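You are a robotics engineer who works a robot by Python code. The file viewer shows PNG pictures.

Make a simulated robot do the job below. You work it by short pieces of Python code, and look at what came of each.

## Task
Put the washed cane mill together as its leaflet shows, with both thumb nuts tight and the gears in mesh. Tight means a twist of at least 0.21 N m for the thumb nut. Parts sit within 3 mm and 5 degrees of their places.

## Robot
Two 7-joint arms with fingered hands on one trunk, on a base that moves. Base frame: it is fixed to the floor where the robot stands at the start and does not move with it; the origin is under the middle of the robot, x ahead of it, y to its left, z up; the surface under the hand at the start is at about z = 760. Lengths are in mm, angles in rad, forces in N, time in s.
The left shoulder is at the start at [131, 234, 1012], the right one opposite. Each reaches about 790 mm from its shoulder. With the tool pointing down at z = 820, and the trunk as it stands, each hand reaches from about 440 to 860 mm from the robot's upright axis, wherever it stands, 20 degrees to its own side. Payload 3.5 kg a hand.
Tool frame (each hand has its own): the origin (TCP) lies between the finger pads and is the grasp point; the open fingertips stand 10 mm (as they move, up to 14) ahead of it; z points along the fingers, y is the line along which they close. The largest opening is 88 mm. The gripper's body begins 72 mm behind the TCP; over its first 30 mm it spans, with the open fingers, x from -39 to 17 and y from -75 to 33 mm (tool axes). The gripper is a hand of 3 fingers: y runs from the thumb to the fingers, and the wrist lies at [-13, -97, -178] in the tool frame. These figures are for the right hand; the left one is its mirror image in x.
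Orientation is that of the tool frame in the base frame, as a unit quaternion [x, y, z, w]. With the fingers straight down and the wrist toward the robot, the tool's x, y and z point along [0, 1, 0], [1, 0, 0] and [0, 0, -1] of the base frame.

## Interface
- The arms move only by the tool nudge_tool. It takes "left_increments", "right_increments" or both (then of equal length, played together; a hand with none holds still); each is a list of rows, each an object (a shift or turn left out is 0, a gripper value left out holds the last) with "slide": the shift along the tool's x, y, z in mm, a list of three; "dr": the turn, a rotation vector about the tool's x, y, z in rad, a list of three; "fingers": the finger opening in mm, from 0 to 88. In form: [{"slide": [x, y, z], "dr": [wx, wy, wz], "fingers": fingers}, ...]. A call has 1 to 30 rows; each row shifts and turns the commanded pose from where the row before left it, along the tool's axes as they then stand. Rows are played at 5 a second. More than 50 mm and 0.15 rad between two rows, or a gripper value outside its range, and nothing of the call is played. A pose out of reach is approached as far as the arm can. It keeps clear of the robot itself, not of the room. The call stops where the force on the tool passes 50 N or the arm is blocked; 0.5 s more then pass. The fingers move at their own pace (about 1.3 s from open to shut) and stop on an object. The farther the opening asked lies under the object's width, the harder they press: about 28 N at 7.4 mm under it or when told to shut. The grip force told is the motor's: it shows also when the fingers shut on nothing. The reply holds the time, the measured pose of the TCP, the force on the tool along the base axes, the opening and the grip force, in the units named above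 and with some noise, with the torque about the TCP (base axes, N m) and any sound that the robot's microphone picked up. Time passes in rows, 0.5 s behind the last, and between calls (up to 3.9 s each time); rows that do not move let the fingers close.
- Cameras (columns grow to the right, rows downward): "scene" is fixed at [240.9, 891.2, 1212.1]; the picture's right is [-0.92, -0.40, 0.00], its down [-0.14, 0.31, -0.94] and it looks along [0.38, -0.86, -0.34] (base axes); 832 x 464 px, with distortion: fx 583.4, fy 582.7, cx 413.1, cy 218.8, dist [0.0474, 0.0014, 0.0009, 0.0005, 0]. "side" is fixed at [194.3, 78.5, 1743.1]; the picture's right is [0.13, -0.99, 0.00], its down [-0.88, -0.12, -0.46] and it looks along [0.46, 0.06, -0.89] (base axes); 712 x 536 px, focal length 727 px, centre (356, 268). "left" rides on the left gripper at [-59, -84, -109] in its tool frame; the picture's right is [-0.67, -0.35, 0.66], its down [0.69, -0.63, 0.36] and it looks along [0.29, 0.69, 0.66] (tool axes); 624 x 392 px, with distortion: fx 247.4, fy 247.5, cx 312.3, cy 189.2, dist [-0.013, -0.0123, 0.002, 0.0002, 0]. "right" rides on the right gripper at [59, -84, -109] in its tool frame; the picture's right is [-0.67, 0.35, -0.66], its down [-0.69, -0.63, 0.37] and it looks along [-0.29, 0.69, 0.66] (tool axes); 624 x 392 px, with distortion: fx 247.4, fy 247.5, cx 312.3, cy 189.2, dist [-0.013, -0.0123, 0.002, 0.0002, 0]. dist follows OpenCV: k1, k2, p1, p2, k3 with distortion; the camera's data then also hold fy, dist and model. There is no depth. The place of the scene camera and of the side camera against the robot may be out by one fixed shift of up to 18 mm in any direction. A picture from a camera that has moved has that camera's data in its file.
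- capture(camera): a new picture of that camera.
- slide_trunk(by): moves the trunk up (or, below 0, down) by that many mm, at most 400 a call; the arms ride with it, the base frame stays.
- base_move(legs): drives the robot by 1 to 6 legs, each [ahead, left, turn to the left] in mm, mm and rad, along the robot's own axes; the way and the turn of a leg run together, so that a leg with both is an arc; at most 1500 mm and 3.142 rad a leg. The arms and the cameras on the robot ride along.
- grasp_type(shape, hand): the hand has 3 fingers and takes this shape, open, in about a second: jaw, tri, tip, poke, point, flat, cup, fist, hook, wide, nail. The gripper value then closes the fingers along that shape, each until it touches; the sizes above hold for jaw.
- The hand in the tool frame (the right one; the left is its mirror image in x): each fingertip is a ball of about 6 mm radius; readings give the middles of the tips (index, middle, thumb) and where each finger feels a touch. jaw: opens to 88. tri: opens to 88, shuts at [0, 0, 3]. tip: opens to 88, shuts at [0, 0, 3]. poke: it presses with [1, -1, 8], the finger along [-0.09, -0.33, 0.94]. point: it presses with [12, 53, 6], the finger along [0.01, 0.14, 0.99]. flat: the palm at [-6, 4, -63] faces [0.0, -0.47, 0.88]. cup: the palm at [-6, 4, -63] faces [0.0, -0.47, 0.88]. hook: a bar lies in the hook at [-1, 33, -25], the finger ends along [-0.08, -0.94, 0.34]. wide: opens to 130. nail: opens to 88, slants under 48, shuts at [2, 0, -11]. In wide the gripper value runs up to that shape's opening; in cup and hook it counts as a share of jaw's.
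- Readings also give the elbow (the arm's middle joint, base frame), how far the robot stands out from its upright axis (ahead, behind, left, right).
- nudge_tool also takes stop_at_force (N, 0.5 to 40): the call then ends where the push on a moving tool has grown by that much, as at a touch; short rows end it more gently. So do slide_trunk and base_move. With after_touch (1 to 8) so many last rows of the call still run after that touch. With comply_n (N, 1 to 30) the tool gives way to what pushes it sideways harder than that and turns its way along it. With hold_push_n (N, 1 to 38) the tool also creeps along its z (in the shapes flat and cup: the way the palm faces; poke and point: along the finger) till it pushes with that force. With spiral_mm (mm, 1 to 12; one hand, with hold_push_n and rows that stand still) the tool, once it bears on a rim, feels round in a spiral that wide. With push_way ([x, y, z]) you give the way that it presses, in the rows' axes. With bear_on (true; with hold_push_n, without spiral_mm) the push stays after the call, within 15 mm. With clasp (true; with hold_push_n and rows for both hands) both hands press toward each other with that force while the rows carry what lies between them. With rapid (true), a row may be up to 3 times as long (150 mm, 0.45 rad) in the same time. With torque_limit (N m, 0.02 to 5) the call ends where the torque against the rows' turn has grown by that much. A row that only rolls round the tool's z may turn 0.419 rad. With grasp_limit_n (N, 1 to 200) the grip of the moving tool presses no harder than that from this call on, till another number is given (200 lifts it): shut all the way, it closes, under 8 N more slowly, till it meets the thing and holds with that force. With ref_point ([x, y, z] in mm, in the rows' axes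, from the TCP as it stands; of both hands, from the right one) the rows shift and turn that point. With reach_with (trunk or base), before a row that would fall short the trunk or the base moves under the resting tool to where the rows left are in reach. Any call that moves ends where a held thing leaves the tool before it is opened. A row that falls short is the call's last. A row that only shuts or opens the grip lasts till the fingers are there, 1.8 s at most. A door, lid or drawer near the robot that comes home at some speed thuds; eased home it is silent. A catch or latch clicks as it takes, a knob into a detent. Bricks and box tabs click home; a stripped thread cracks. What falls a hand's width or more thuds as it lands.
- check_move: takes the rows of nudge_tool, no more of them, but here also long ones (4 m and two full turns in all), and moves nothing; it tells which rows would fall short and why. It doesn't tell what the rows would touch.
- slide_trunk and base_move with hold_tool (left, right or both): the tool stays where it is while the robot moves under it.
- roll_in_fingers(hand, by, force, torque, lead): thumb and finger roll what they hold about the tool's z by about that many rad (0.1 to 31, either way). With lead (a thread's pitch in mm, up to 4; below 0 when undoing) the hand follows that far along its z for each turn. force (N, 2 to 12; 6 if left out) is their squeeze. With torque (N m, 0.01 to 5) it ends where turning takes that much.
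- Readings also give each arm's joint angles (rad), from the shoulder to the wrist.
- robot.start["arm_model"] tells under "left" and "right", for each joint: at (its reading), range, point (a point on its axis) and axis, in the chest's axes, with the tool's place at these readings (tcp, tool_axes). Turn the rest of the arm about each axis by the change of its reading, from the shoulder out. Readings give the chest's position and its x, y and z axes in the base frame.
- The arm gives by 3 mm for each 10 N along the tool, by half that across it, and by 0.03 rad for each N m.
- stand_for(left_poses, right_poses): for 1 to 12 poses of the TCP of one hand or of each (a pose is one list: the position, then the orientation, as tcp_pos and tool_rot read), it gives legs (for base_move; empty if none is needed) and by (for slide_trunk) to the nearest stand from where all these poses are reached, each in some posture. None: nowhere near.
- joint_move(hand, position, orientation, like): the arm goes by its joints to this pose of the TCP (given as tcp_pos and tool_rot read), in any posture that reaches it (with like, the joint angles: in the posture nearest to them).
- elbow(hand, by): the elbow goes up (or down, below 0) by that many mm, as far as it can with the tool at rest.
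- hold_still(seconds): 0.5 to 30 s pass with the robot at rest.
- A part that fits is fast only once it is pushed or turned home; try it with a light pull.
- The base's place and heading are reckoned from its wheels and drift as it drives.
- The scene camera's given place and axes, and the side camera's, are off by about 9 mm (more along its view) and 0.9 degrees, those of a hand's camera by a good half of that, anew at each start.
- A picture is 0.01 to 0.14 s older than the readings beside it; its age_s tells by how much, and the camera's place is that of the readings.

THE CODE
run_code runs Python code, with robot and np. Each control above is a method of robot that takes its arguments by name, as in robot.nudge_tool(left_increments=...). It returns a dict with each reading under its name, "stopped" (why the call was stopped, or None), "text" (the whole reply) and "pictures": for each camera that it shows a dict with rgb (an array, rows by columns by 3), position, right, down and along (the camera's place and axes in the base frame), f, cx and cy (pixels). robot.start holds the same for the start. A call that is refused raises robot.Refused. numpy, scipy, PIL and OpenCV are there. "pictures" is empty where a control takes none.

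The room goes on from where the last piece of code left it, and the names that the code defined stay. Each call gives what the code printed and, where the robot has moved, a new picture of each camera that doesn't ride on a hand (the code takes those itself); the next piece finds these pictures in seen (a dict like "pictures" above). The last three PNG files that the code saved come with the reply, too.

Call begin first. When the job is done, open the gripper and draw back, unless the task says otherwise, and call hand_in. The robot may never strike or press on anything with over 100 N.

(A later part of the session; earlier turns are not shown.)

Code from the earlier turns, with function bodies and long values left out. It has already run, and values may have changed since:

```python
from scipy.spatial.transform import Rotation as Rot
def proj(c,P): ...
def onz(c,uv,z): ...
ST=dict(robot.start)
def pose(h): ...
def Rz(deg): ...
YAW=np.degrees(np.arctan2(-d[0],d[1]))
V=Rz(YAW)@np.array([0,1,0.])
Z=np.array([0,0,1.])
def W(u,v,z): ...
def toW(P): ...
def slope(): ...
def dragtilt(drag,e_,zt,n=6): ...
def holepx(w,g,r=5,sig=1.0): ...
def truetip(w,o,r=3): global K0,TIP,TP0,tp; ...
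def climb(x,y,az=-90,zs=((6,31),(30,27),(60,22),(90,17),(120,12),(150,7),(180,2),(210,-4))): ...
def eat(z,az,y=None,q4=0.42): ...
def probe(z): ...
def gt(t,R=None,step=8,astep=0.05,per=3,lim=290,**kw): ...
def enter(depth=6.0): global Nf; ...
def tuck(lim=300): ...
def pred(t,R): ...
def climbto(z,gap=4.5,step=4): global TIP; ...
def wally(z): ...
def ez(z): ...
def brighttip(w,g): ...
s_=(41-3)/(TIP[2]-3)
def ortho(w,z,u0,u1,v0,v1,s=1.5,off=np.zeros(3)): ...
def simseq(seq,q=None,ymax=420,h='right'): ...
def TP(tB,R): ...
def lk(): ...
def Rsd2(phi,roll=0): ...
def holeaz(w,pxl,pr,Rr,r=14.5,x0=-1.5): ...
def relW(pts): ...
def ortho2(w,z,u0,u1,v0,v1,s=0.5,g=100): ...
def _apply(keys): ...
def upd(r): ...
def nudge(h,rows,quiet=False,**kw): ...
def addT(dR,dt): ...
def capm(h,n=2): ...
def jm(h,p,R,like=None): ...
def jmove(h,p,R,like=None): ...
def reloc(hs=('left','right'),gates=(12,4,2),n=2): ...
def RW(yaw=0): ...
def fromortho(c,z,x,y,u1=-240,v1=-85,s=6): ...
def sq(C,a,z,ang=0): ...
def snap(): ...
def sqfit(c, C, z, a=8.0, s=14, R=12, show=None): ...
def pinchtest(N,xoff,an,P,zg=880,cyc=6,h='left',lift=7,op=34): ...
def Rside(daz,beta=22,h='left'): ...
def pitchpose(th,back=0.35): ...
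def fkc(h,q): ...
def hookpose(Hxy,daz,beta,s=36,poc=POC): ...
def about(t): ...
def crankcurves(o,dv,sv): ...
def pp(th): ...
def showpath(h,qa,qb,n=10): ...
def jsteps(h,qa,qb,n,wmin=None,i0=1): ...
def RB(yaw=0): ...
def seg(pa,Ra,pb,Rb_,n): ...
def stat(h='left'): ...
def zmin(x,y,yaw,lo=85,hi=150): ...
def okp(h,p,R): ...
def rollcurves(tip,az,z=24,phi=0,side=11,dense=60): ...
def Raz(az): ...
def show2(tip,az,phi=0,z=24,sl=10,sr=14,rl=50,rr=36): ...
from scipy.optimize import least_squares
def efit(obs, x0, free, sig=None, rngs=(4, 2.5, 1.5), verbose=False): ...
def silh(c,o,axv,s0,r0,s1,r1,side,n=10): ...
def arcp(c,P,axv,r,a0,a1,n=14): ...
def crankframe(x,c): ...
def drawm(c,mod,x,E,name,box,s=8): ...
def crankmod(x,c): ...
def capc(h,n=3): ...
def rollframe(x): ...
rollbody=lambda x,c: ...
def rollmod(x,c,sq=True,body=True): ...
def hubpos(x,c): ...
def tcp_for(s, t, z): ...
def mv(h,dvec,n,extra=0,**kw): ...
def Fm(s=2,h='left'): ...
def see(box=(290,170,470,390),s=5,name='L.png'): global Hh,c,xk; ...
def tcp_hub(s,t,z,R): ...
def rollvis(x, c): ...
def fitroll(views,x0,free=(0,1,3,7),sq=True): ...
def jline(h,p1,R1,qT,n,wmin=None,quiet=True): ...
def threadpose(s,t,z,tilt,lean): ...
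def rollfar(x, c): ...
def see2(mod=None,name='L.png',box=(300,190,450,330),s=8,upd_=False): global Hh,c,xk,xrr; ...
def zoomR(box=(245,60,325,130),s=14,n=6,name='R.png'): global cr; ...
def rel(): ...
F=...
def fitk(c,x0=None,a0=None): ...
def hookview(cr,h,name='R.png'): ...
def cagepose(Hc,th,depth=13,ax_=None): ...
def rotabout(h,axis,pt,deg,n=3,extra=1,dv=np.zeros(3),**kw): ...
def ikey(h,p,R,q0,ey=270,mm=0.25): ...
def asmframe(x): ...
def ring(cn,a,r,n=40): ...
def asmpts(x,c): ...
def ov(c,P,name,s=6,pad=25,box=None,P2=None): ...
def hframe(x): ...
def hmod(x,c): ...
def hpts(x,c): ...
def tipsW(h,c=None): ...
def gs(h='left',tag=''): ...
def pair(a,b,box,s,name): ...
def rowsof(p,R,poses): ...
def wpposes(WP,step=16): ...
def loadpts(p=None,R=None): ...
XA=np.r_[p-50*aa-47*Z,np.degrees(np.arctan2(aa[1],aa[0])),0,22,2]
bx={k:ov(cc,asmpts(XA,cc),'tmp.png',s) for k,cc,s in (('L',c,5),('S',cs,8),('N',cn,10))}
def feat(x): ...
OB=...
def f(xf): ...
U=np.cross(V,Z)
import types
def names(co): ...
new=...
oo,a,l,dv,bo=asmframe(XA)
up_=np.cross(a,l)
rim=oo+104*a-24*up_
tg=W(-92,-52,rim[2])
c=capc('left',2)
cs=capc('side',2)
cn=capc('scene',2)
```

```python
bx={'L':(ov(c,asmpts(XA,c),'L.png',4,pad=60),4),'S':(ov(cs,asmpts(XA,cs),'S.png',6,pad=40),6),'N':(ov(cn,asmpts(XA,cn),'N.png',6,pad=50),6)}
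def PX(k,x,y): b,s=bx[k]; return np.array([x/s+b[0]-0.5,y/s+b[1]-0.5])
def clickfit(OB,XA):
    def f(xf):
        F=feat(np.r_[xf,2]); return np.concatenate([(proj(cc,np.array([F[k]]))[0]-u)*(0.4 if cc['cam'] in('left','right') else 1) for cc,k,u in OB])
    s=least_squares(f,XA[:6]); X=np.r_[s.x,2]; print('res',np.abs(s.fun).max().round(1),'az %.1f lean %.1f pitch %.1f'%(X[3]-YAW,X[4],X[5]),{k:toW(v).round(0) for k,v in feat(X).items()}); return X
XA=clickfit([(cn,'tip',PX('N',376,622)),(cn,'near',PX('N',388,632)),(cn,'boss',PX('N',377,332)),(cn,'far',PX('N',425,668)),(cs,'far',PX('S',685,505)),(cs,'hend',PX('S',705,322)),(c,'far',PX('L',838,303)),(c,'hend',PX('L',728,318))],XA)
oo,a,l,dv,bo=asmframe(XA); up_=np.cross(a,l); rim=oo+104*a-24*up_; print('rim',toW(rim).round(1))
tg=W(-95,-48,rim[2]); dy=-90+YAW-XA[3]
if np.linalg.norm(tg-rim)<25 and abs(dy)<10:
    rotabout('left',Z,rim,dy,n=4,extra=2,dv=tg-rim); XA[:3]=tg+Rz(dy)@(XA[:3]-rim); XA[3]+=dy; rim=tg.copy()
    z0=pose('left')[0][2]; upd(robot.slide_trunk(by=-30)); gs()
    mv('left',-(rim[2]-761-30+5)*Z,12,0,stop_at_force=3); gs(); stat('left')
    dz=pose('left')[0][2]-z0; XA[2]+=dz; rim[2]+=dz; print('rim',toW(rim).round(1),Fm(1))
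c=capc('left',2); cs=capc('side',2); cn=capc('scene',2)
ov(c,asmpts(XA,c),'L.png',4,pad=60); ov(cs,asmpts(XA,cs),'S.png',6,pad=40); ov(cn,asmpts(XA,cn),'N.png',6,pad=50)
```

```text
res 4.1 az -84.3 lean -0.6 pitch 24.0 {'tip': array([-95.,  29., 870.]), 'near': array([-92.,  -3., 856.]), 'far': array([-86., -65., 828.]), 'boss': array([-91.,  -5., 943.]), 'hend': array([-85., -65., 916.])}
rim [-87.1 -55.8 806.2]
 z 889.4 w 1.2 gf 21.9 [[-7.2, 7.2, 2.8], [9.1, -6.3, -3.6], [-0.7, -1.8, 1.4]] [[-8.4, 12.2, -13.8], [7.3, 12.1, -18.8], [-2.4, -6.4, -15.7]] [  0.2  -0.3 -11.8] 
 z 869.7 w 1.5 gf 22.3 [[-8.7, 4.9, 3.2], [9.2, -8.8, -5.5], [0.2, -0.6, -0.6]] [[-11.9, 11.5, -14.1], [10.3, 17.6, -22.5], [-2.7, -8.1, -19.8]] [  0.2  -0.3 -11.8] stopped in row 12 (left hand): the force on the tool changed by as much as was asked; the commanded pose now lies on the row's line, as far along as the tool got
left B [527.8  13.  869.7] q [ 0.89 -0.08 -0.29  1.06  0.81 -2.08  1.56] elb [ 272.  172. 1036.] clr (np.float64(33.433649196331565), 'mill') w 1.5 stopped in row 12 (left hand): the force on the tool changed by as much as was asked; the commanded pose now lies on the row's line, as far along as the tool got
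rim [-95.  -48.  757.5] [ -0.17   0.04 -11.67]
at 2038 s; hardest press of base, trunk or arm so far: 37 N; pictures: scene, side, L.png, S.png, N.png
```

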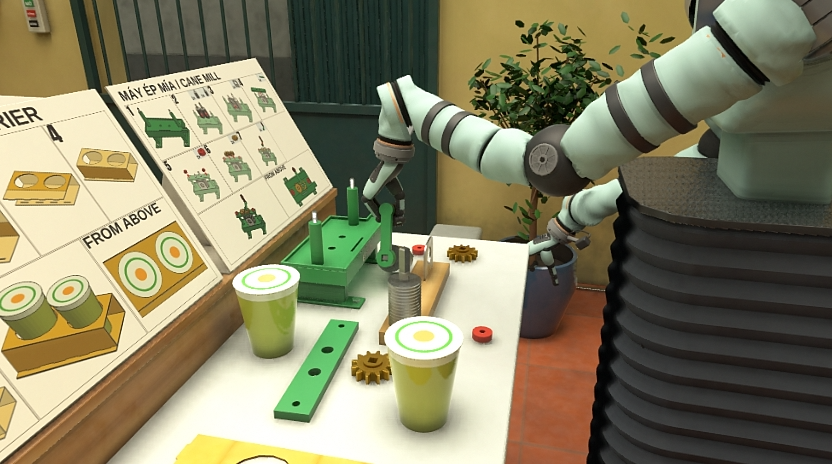

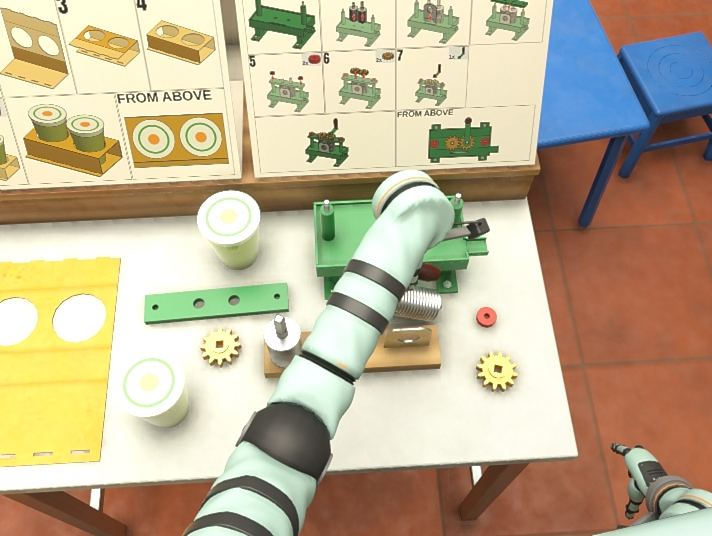

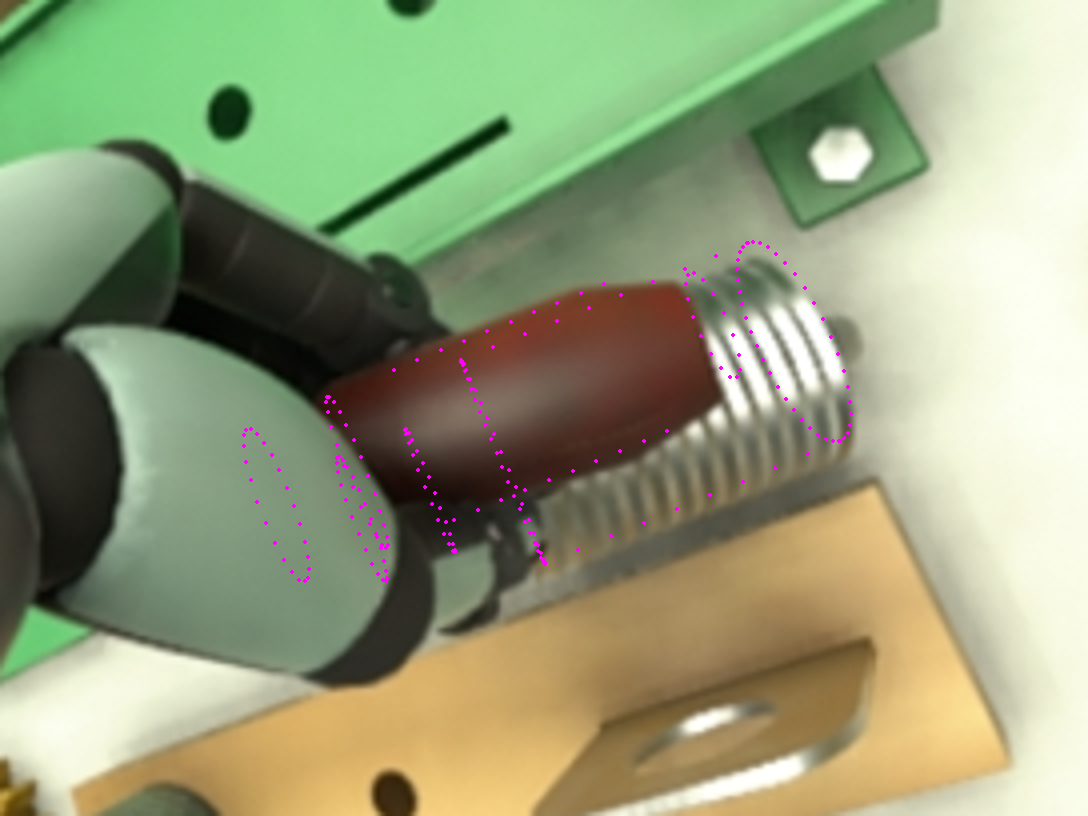

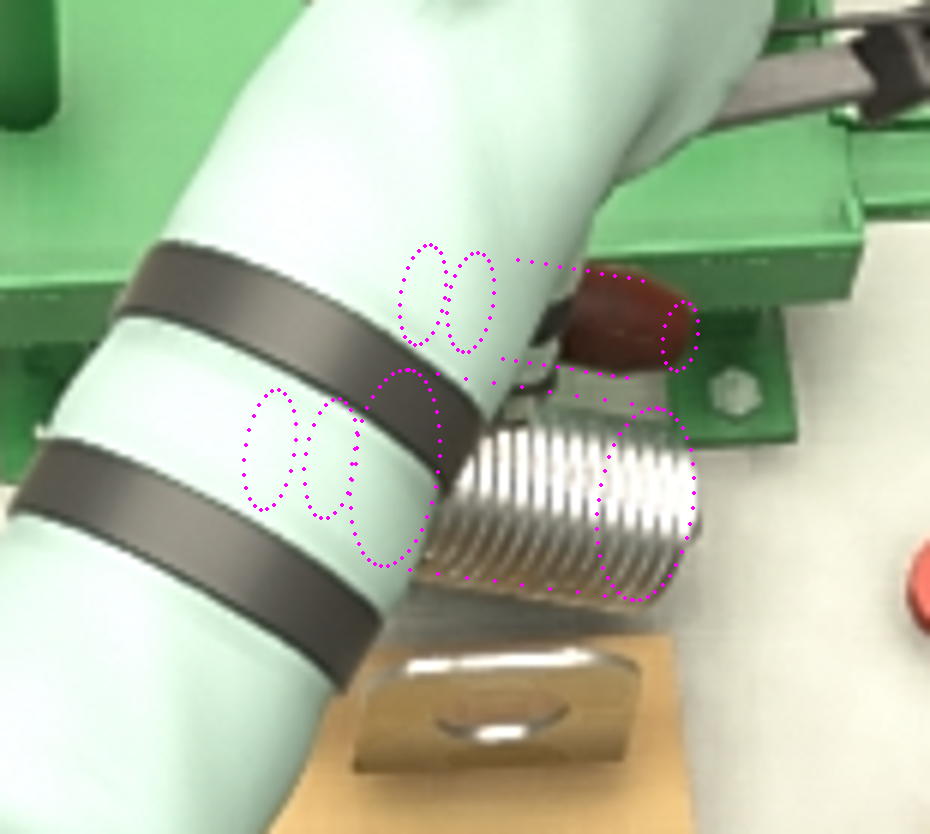

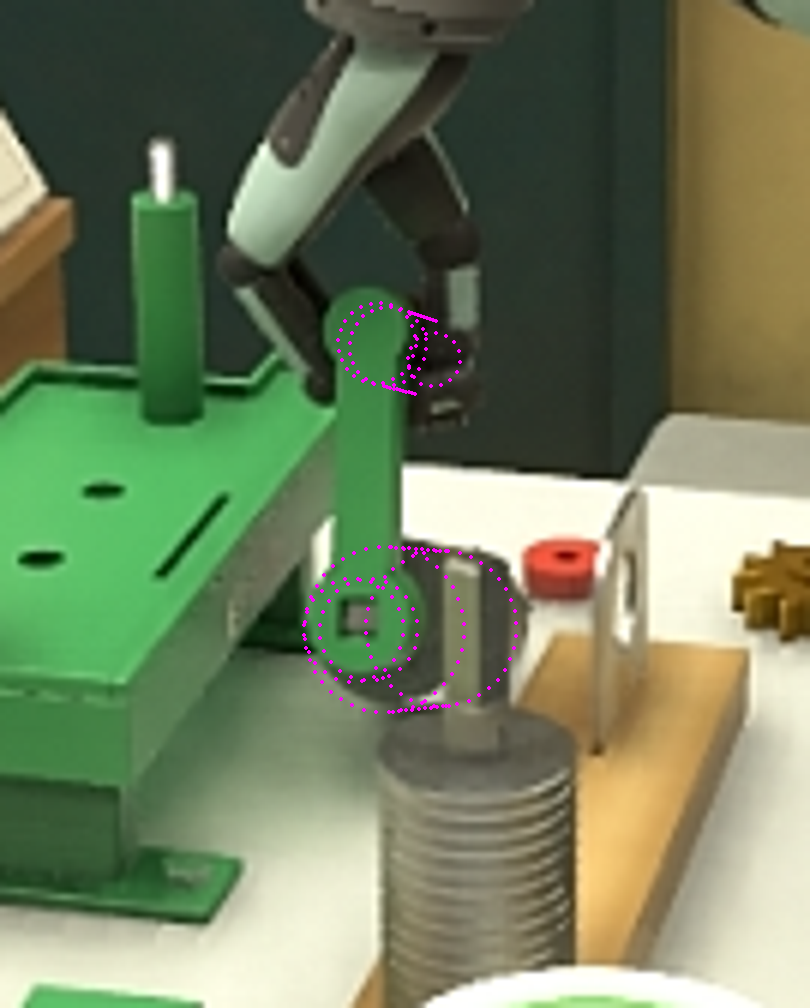

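```python
a=-V.copy(); l=np.cross(Z,a); rim=W(-97,-48,761.5)
rotabout('left',Z,rim,2.5,n=2,extra=0,dv=np.array([0,0,-1.0]))
tot=0
for d_ in (7,6,5,3):
    rotabout('left',l,rim,-d_,n=int(d_),extra=4); tot+=d_; gs(tag=tot)
    if ST['stopped'] or ST['left_mean force'][2]>-3: break
stat('left')
XA=np.r_[rim+24*Z-104*a,-90+YAW,0,0,2]; XA[:3]=rim+Rot.from_rotvec(l*np.radians(24-tot)).as_matrix()@(XA[:3]-rim); XA[5]=24-tot
c=capc('left',2); cs=capc('side',2); cn=capc('scene',2)
ov(c,asmpts(XA,c),'L.png',4,pad=60); ov(cs,asmpts(XA,cs),'S.png',6,pad=40); ov(cn,asmpts(XA,cn),'N.png',6,pad=50)
```

```text
7 z 865.4 w 2.0 gf 22.3 [[-6.6, 5.5, 1.9], [8.7, -9.0, -5.8], [0.2, -0.6, -0.6]] [[-7.9, 11.7, -16.3], [8.7, 14.7, -20.7], [-1.6, -8.2, -19.3]] [ 0.4  0.6 -7.5] 
13 z 860.4 w 1.9 gf 22.6 [[-6.6, 5.5, 1.9], [8.7, -9.0, -5.8], [0.5, -1.7, 0.1]] [[-7.9, 12.1, -15.9], [9.7, 12.3, -20.4], [-2.1, -7.8, -19.0]] [ 0.1  0.3 -7.5] 
18 z 856.3 w 1.9 gf 22.2 [[-6.6, 5.5, 1.9], [8.7, -9.0, -5.8], [0.5, -1.7, 0.1]] [[-8.2, 11.9, -16.1], [7.9, 13.2, -20.6], [-2.4, -7.6, -19.0]] [ 0.  -0.5 -8.4] 
21 z 852.9 w 1.3 gf 21.9 [[-6.6, 5.5, 1.9], [8.7, -9.0, -5.8], [0.5, -1.7, 0.1]] [[-8.0, 12.0, -15.9], [9.2, 12.6, -20.7], [-1.9, -8.4, -19.6]] [ 0.6  0.2 -7.1] 
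left B [524.3  52.2 852.9] q [ 0.78  0.27 -0.5   1.23  1.24 -1.68  1.49] elb [ 264.  282. 1022.] clr (np.float64(6.084033919538658), 'mill') w 1.3
at 2047 s; hardest press of base, trunk or arm so far: 37 N; pictures: scene, side, L.png, S.png, N.png
```

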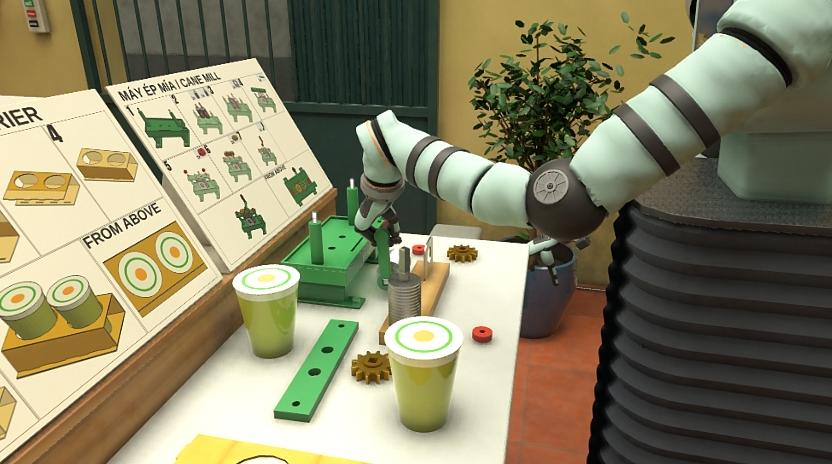

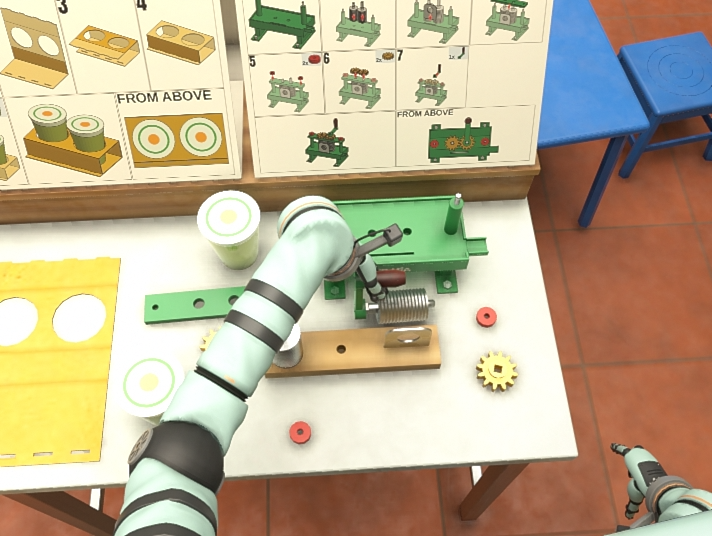

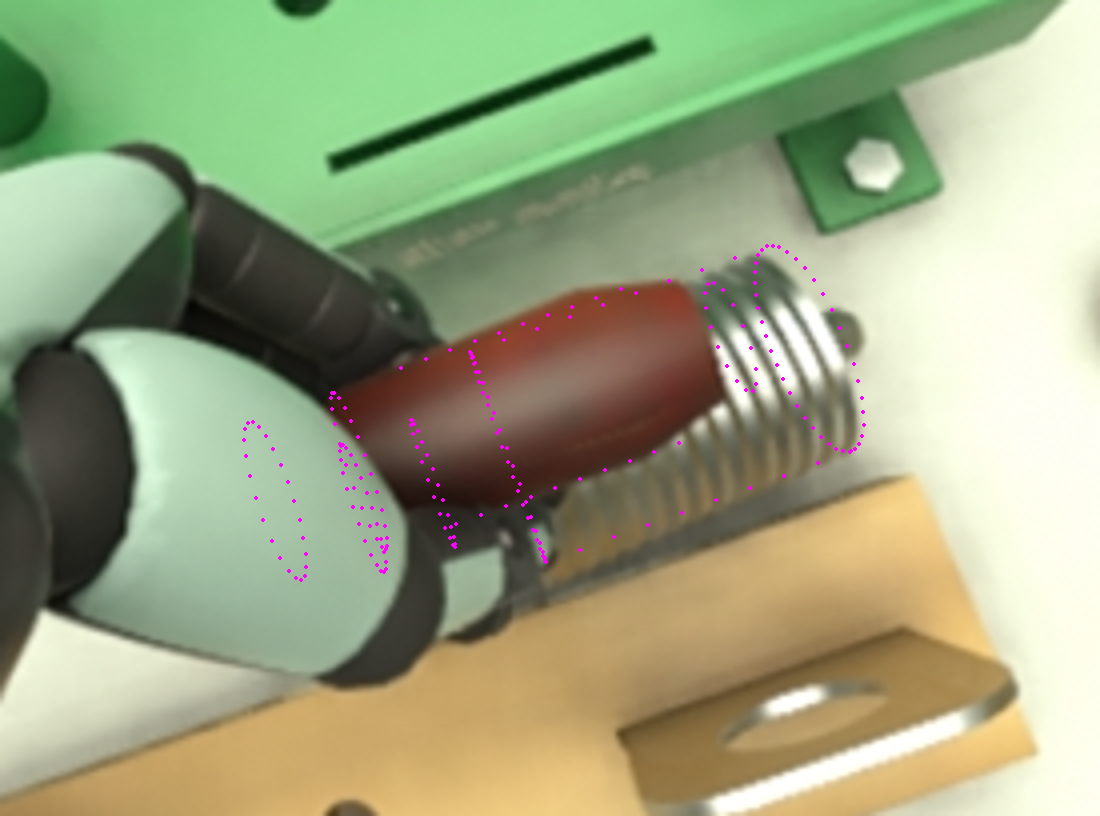

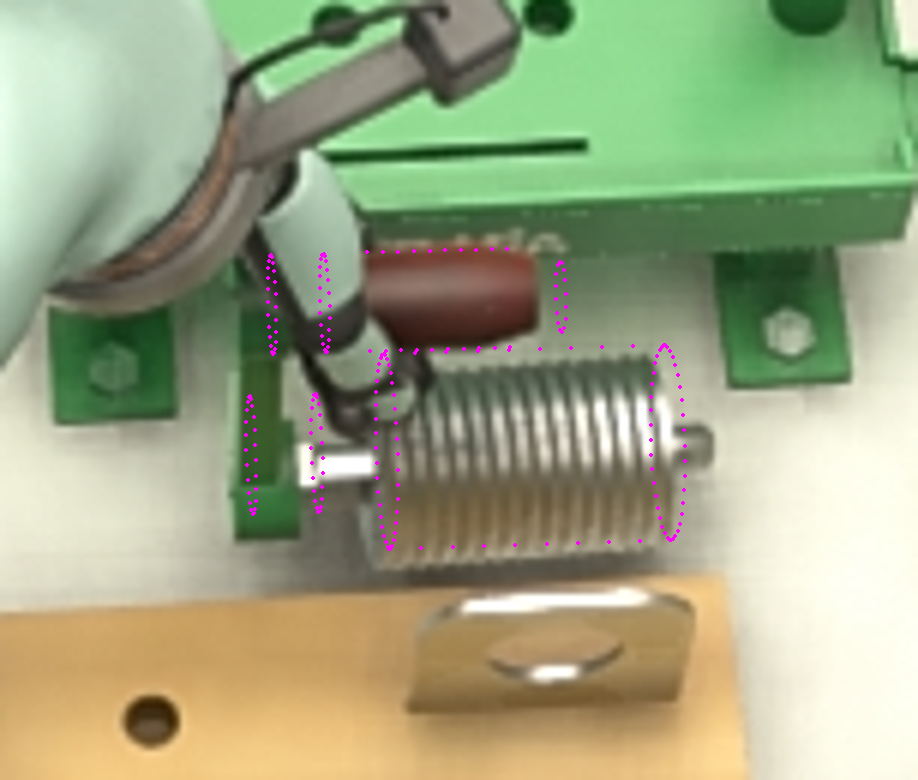

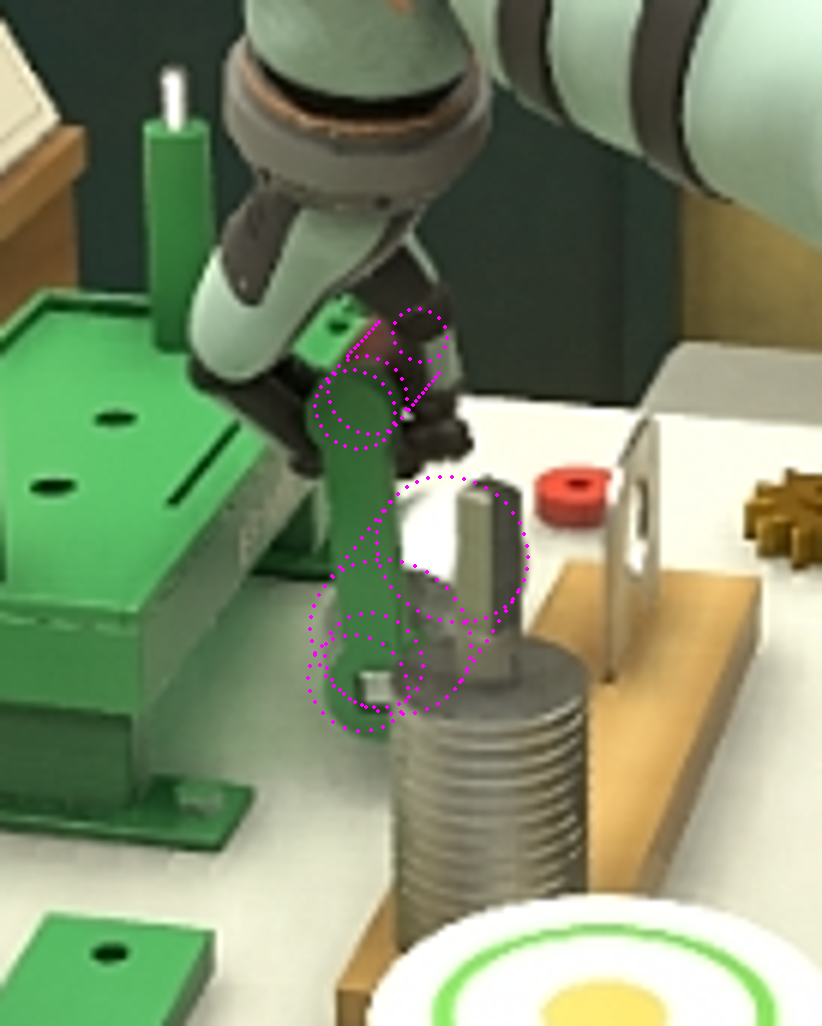

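```python
ax=-V.copy(); la=np.cross(Z,ax)
p00=pose('left')[0].copy()
for i in range(8):
    mv('left',-0.8*Z-0.5*ax*(i<3),1,1); F=Fm(0.8); print(rel(),F)
    if ST['stopped'] or F[2]>-2.6: break
gs()
c=capc('left',3); cs=capc('side',3); cn=capc('scene',3)
XA=np.r_[W(-100,58,785),-90+YAW,-4,0,0]
ov(c,asmpts(XA,c),'L.png',4,pad=60); ov(cs,asmpts(XA,cs),'S.png',10,pad=15); ov(cn,asmpts(XA,cn),'N.png',10,pad=15)
```

```text
[ 0.6 -0.6  0.3] [ 0.69  0.23 -7.31]
[ 0.3 -0.4 -0.3] [-0.11  0.25 -6.08]
[ 0.5  0.1 -2.8] [-0.59  0.01 -6.57]
[-0.6  0.2 -3.4] [-0.89  0.07 -5.6 ]
[-1.1  1.  -3.8] [-0.82  0.29 -5.52]
[-1.   0.3 -5.4] [-0.72  0.22 -5.48]
[-1.   0.3 -5.4] [-0.75  0.37 -6.09]
[ 0.1  0.2 -6.7] [-0.61  0.24 -6.39]
 z 846.2 w 0.5 gf 22.2 [[-9.2, 3.6, 2.0], [7.9, -9.2, -5.9], [0.6, -1.2, 0.2]] [[-11.7, 9.9, -17.0], [10.8, 18.1, -24.6], [-1.7, -9.0, -21.6]] [ 0.1  0.6 -6.4]
at 2059 s; hardest press of base, trunk or arm so far: 37 N; pictures: scene, side, L.png, S.png, N.png
```

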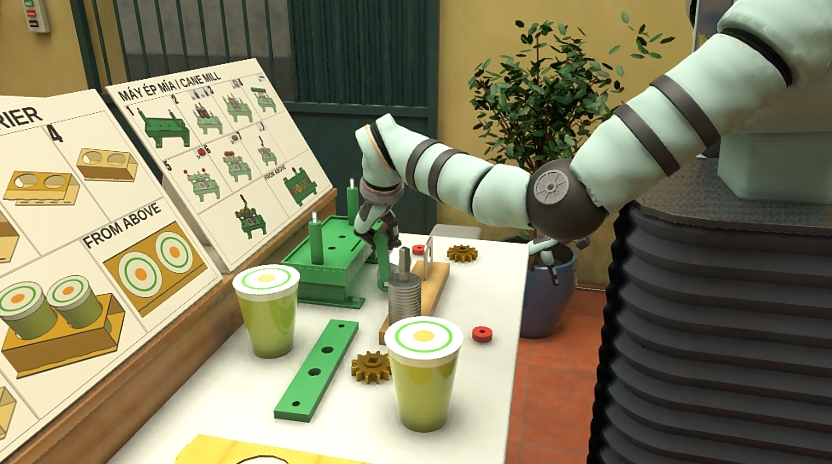

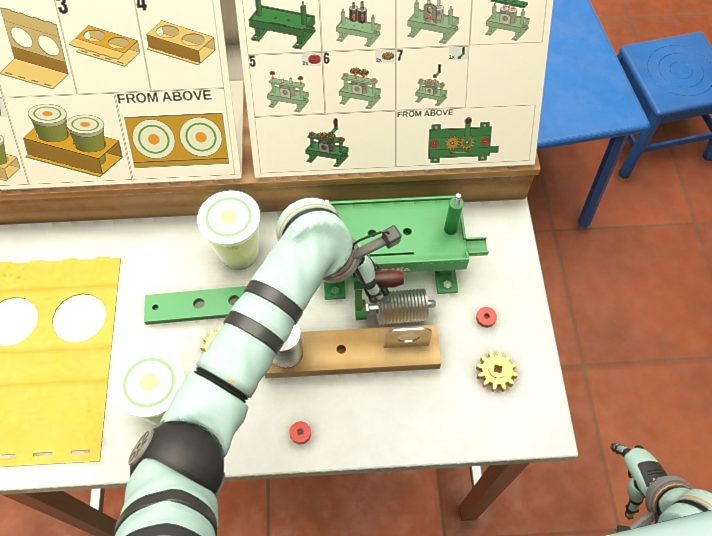

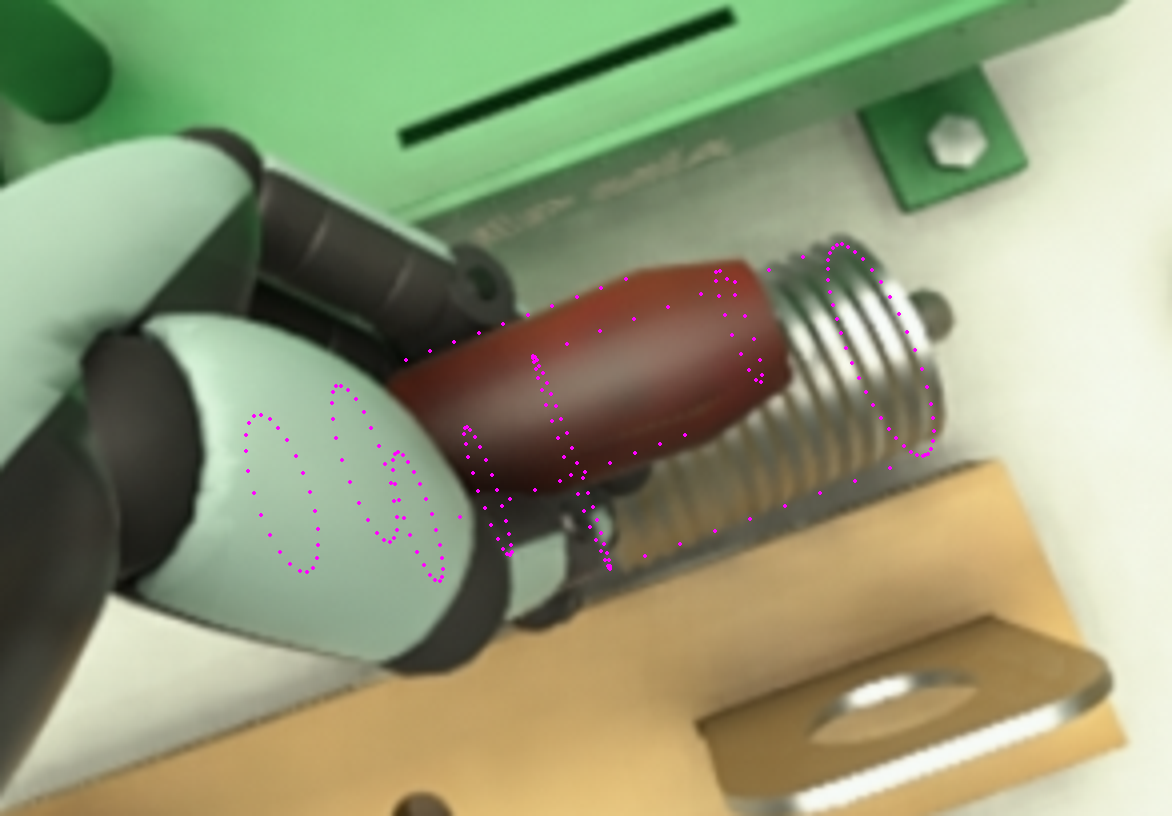

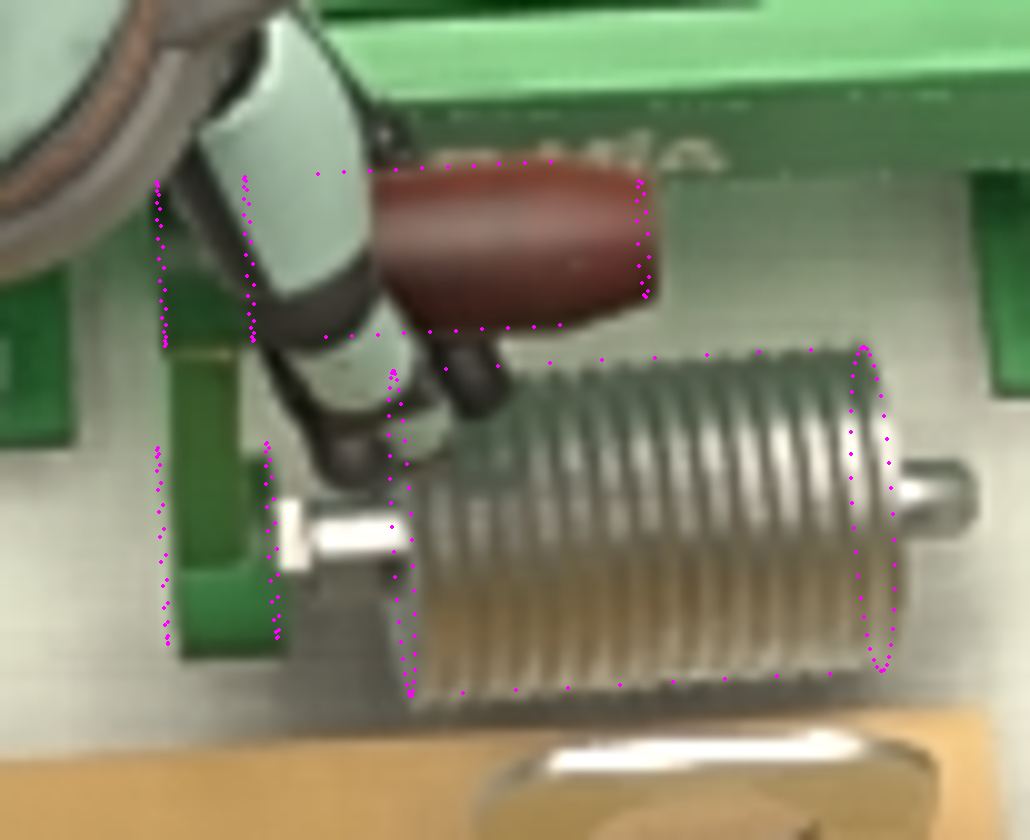

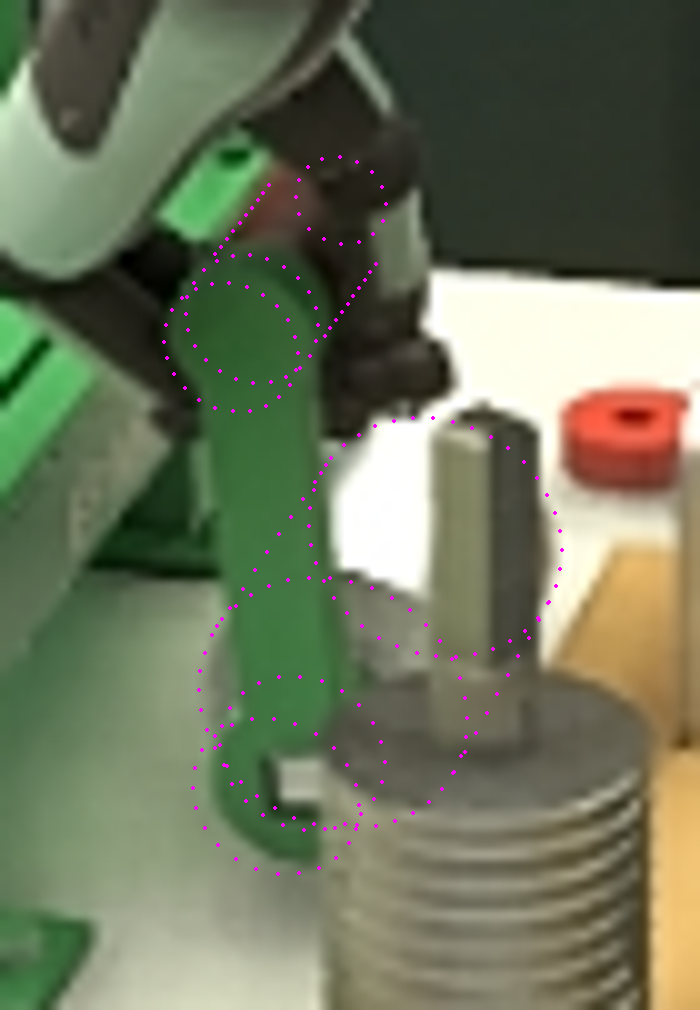

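```python
for gl in (12,6):
    nudge('left',[{'fingers':0},{},{},{},{}],quiet=True,grasp_limit_n=gl); gs(tag=gl)
mv('left',5*U,4,1); F=Fm(1); print(rel(),F)
for i in range(6):
    if -2.6<F[2]<-0.8 or ST['stopped']: break
    mv('left',np.clip(0.3*(F[2]+1.7),-0.8,0.8)*Z,1,1); F=Fm(0.8); print(rel(),F)
gs()
cs=capc('side',3); cn=capc('scene',3)
bS=ov(cs,asmpts(XA,cs),'S.png',10,pad=15); bN=ov(cn,asmpts(XA,cn),'N.png',10,pad=15)
```

```text
12 z 846.4 w 0.0 gf 11.5 [[-7.7, 4.6, 2.6], [9.2, -9.1, -5.7], [0.1, -0.6, 0.1]] [[-10.0, 11.9, -18.7], [10.0, 15.6, -23.2], [-3.0, -7.9, -22.8]] [-0.3  0.4 -6.6] 
6 z 846.5 w 0.9 gf 6.2 [[-6.9, 6.4, 3.3], [9.2, -7.5, -5.0], [-1.0, -1.3, 0.3]] [[-9.1, 13.3, -19.5], [12.0, 19.8, -23.8], [-2.7, -7.4, -21.2]] [-0.4  0.7 -6.3] 
[-1.1  3.7 -6.2] [-0.64 -0.56 -5.77]
[-1.1  3.7 -6.2] [-0.81 -0.32 -5.76]
[-1.1  4.2 -7. ] [-0.78 -0.27 -5.74]
[-1.6  2.9 -9.4] [-0.27 -0.04 -6.  ]
[-0.   4.2 -9.4] [-0.77  0.47 -4.6 ]
[ -1.2   4.5 -10. ] [-0.07  0.47 -4.  ]
[-0.2  4.5 -9.6] [-0.08  0.41 -2.53]
 z 843.3 w 0.0 gf 6.3 [[-7.4, 7.1, 3.9], [8.1, -6.8, -3.4], [-1.8, -1.8, 0.9]] [[-9.5, 13.4, -20.8], [11.9, 19.1, -23.1], [-3.9, -7.4, -21.2]] [ 0.4  0.2 -2.5]
at 2072 s; hardest press of base, trunk or arm so far: 37 N; pictures: scene, side, S.png, N.png
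```

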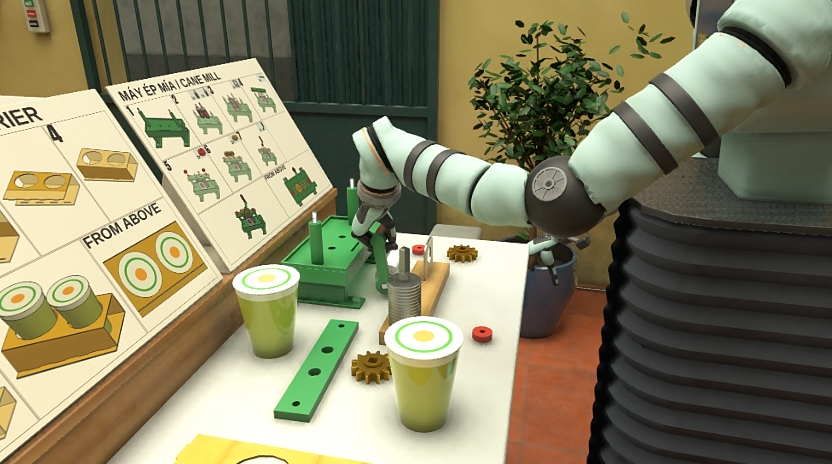

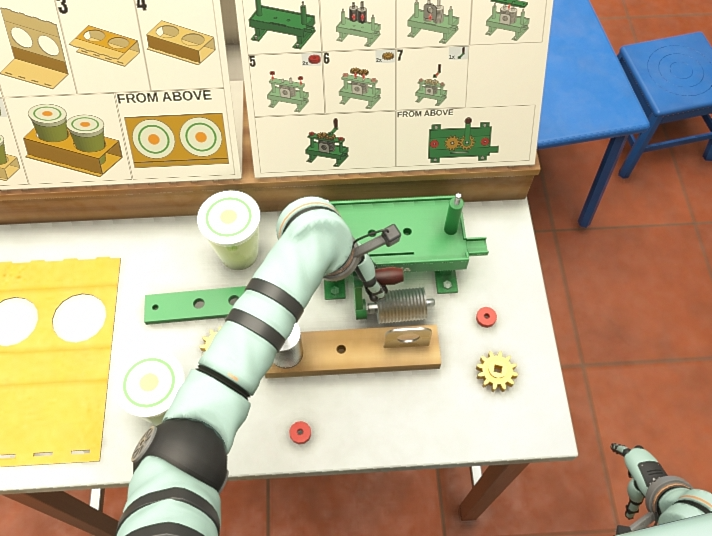

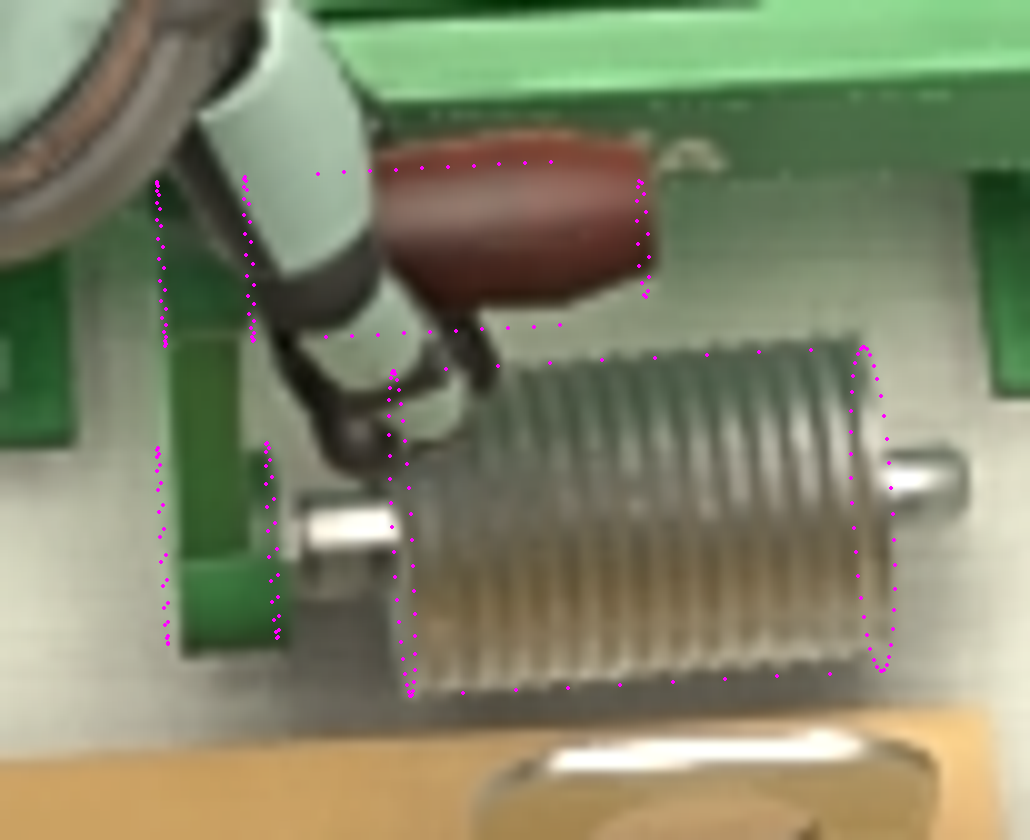

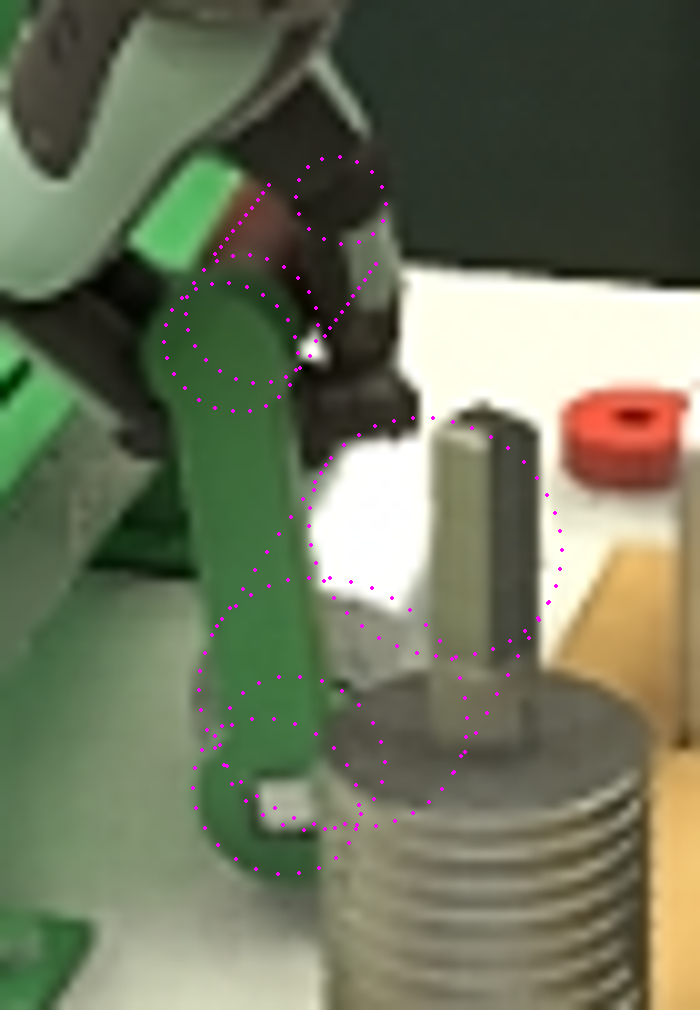

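```python
p,R=pose('left'); at=R.T@ax; print('handle dir in tool',at.round(2))
axr=np.cross(-R[:,0],ax); ang=np.degrees(np.arcsin(np.linalg.norm(axr))); axr/=np.linalg.norm(axr); print(ang,axr@U,axr@V,axr@Z)
G=p+R@np.array([0,4.5,-24.5]); print('grip point',toW(G).round(1))
Q_=Rot.from_rotvec(axr*np.radians(ang+12)).as_matrix(); p1=G+Q_@(p-G); print(okp('left',p1,Q_@R),toW(p1+Q_@R@np.array([-59,-84,-109.])).round(0),toW(p1+Q_@R@np.array([13,-97,-178.])).round(0))
nudge('left',[{'fingers':0},{}],quiet=True,grasp_limit_n=10)
for i in range(4):
    rotabout('left',axr,G,ang/4,n=4,extra=1); F=Fm(0.8); print(i,F,ST['left_torque'],ST['left_grip_width'],ST['left_touch'])
    if ST['stopped'] or abs(F[0])>2 or abs(F[1])>1.5 or abs(F[2]+2)>5: break
stat('left'); gs()
cs=capc('side',3); cn=capc('scene',3); c=capc('left',3)
ov(cs,asmpts(XA,cs),'S.png',10,box=bS); ov(cn,asmpts(XA,cn),'N.png',10,box=bN); ov(c,asmpts(XA,c),'L.png',4,pad=40)
```

```text
handle dir in tool [-0.87 -0.13  0.47]
29.17173565927432 0.6945906601704582 8.4955291386893265e-19 -0.7194051812462618
grip point [-89.9  33.2 860. ]
True [-133.  -36.  968.] [-100.   21. 1044.]
0 [ 0.16  0.19 -4.74] [-0.087, 0.064, 0.0] 0.4 [[-9.5, 11.6, -19.6], [13.2, 17.9, -20.9], [-2.9, -8.3, -22.3]]
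1 [ 0.7   0.44 -2.04] [-0.009, 0.02, 0.0] 0.5 [[-7.9, 11.9, -21.6], [13.3, 18.4, -20.4], [-2.2, -7.1, -22.7]]
2 [ 0.3   0.3  -2.04] [0.003, 0.06, 0.05] 0.4 [[-8.5, 12.1, -23.8], [14.0, 17.0, -18.8], [-1.9, -8.5, -24.1]]
3 [ 0.53  0.15 -1.76] [0.011, 0.029, 0.03] 0.0 [[-8.7, 12.3, -25.2], [14.3, 10.7, -13.3], [-1.9, -6.9, -24.1]]
left B [526.3  65.4 841.4] q [ 0.96  0.2  -0.65  1.    1.2  -1.84  1.25] elb [ 296.  239. 1057.] clr (np.float64(-0.47387424805708633), 'mill') w 0.0 
 z 841.4 w 0.0 gf 9.9 [[-6.5, 5.2, 3.8], [7.7, -7.9, -4.1], [-0.7, -2.8, 1.4]] [[-8.7, 12.3, -25.2], [14.3, 10.7, -13.3], [-1.9, -6.9, -24.1]] [ 0.2 -0.5 -1.8]
at 2080 s; hardest press of base, trunk or arm so far: 37 N; pictures: scene, side, S.png, N.png, L.png
```

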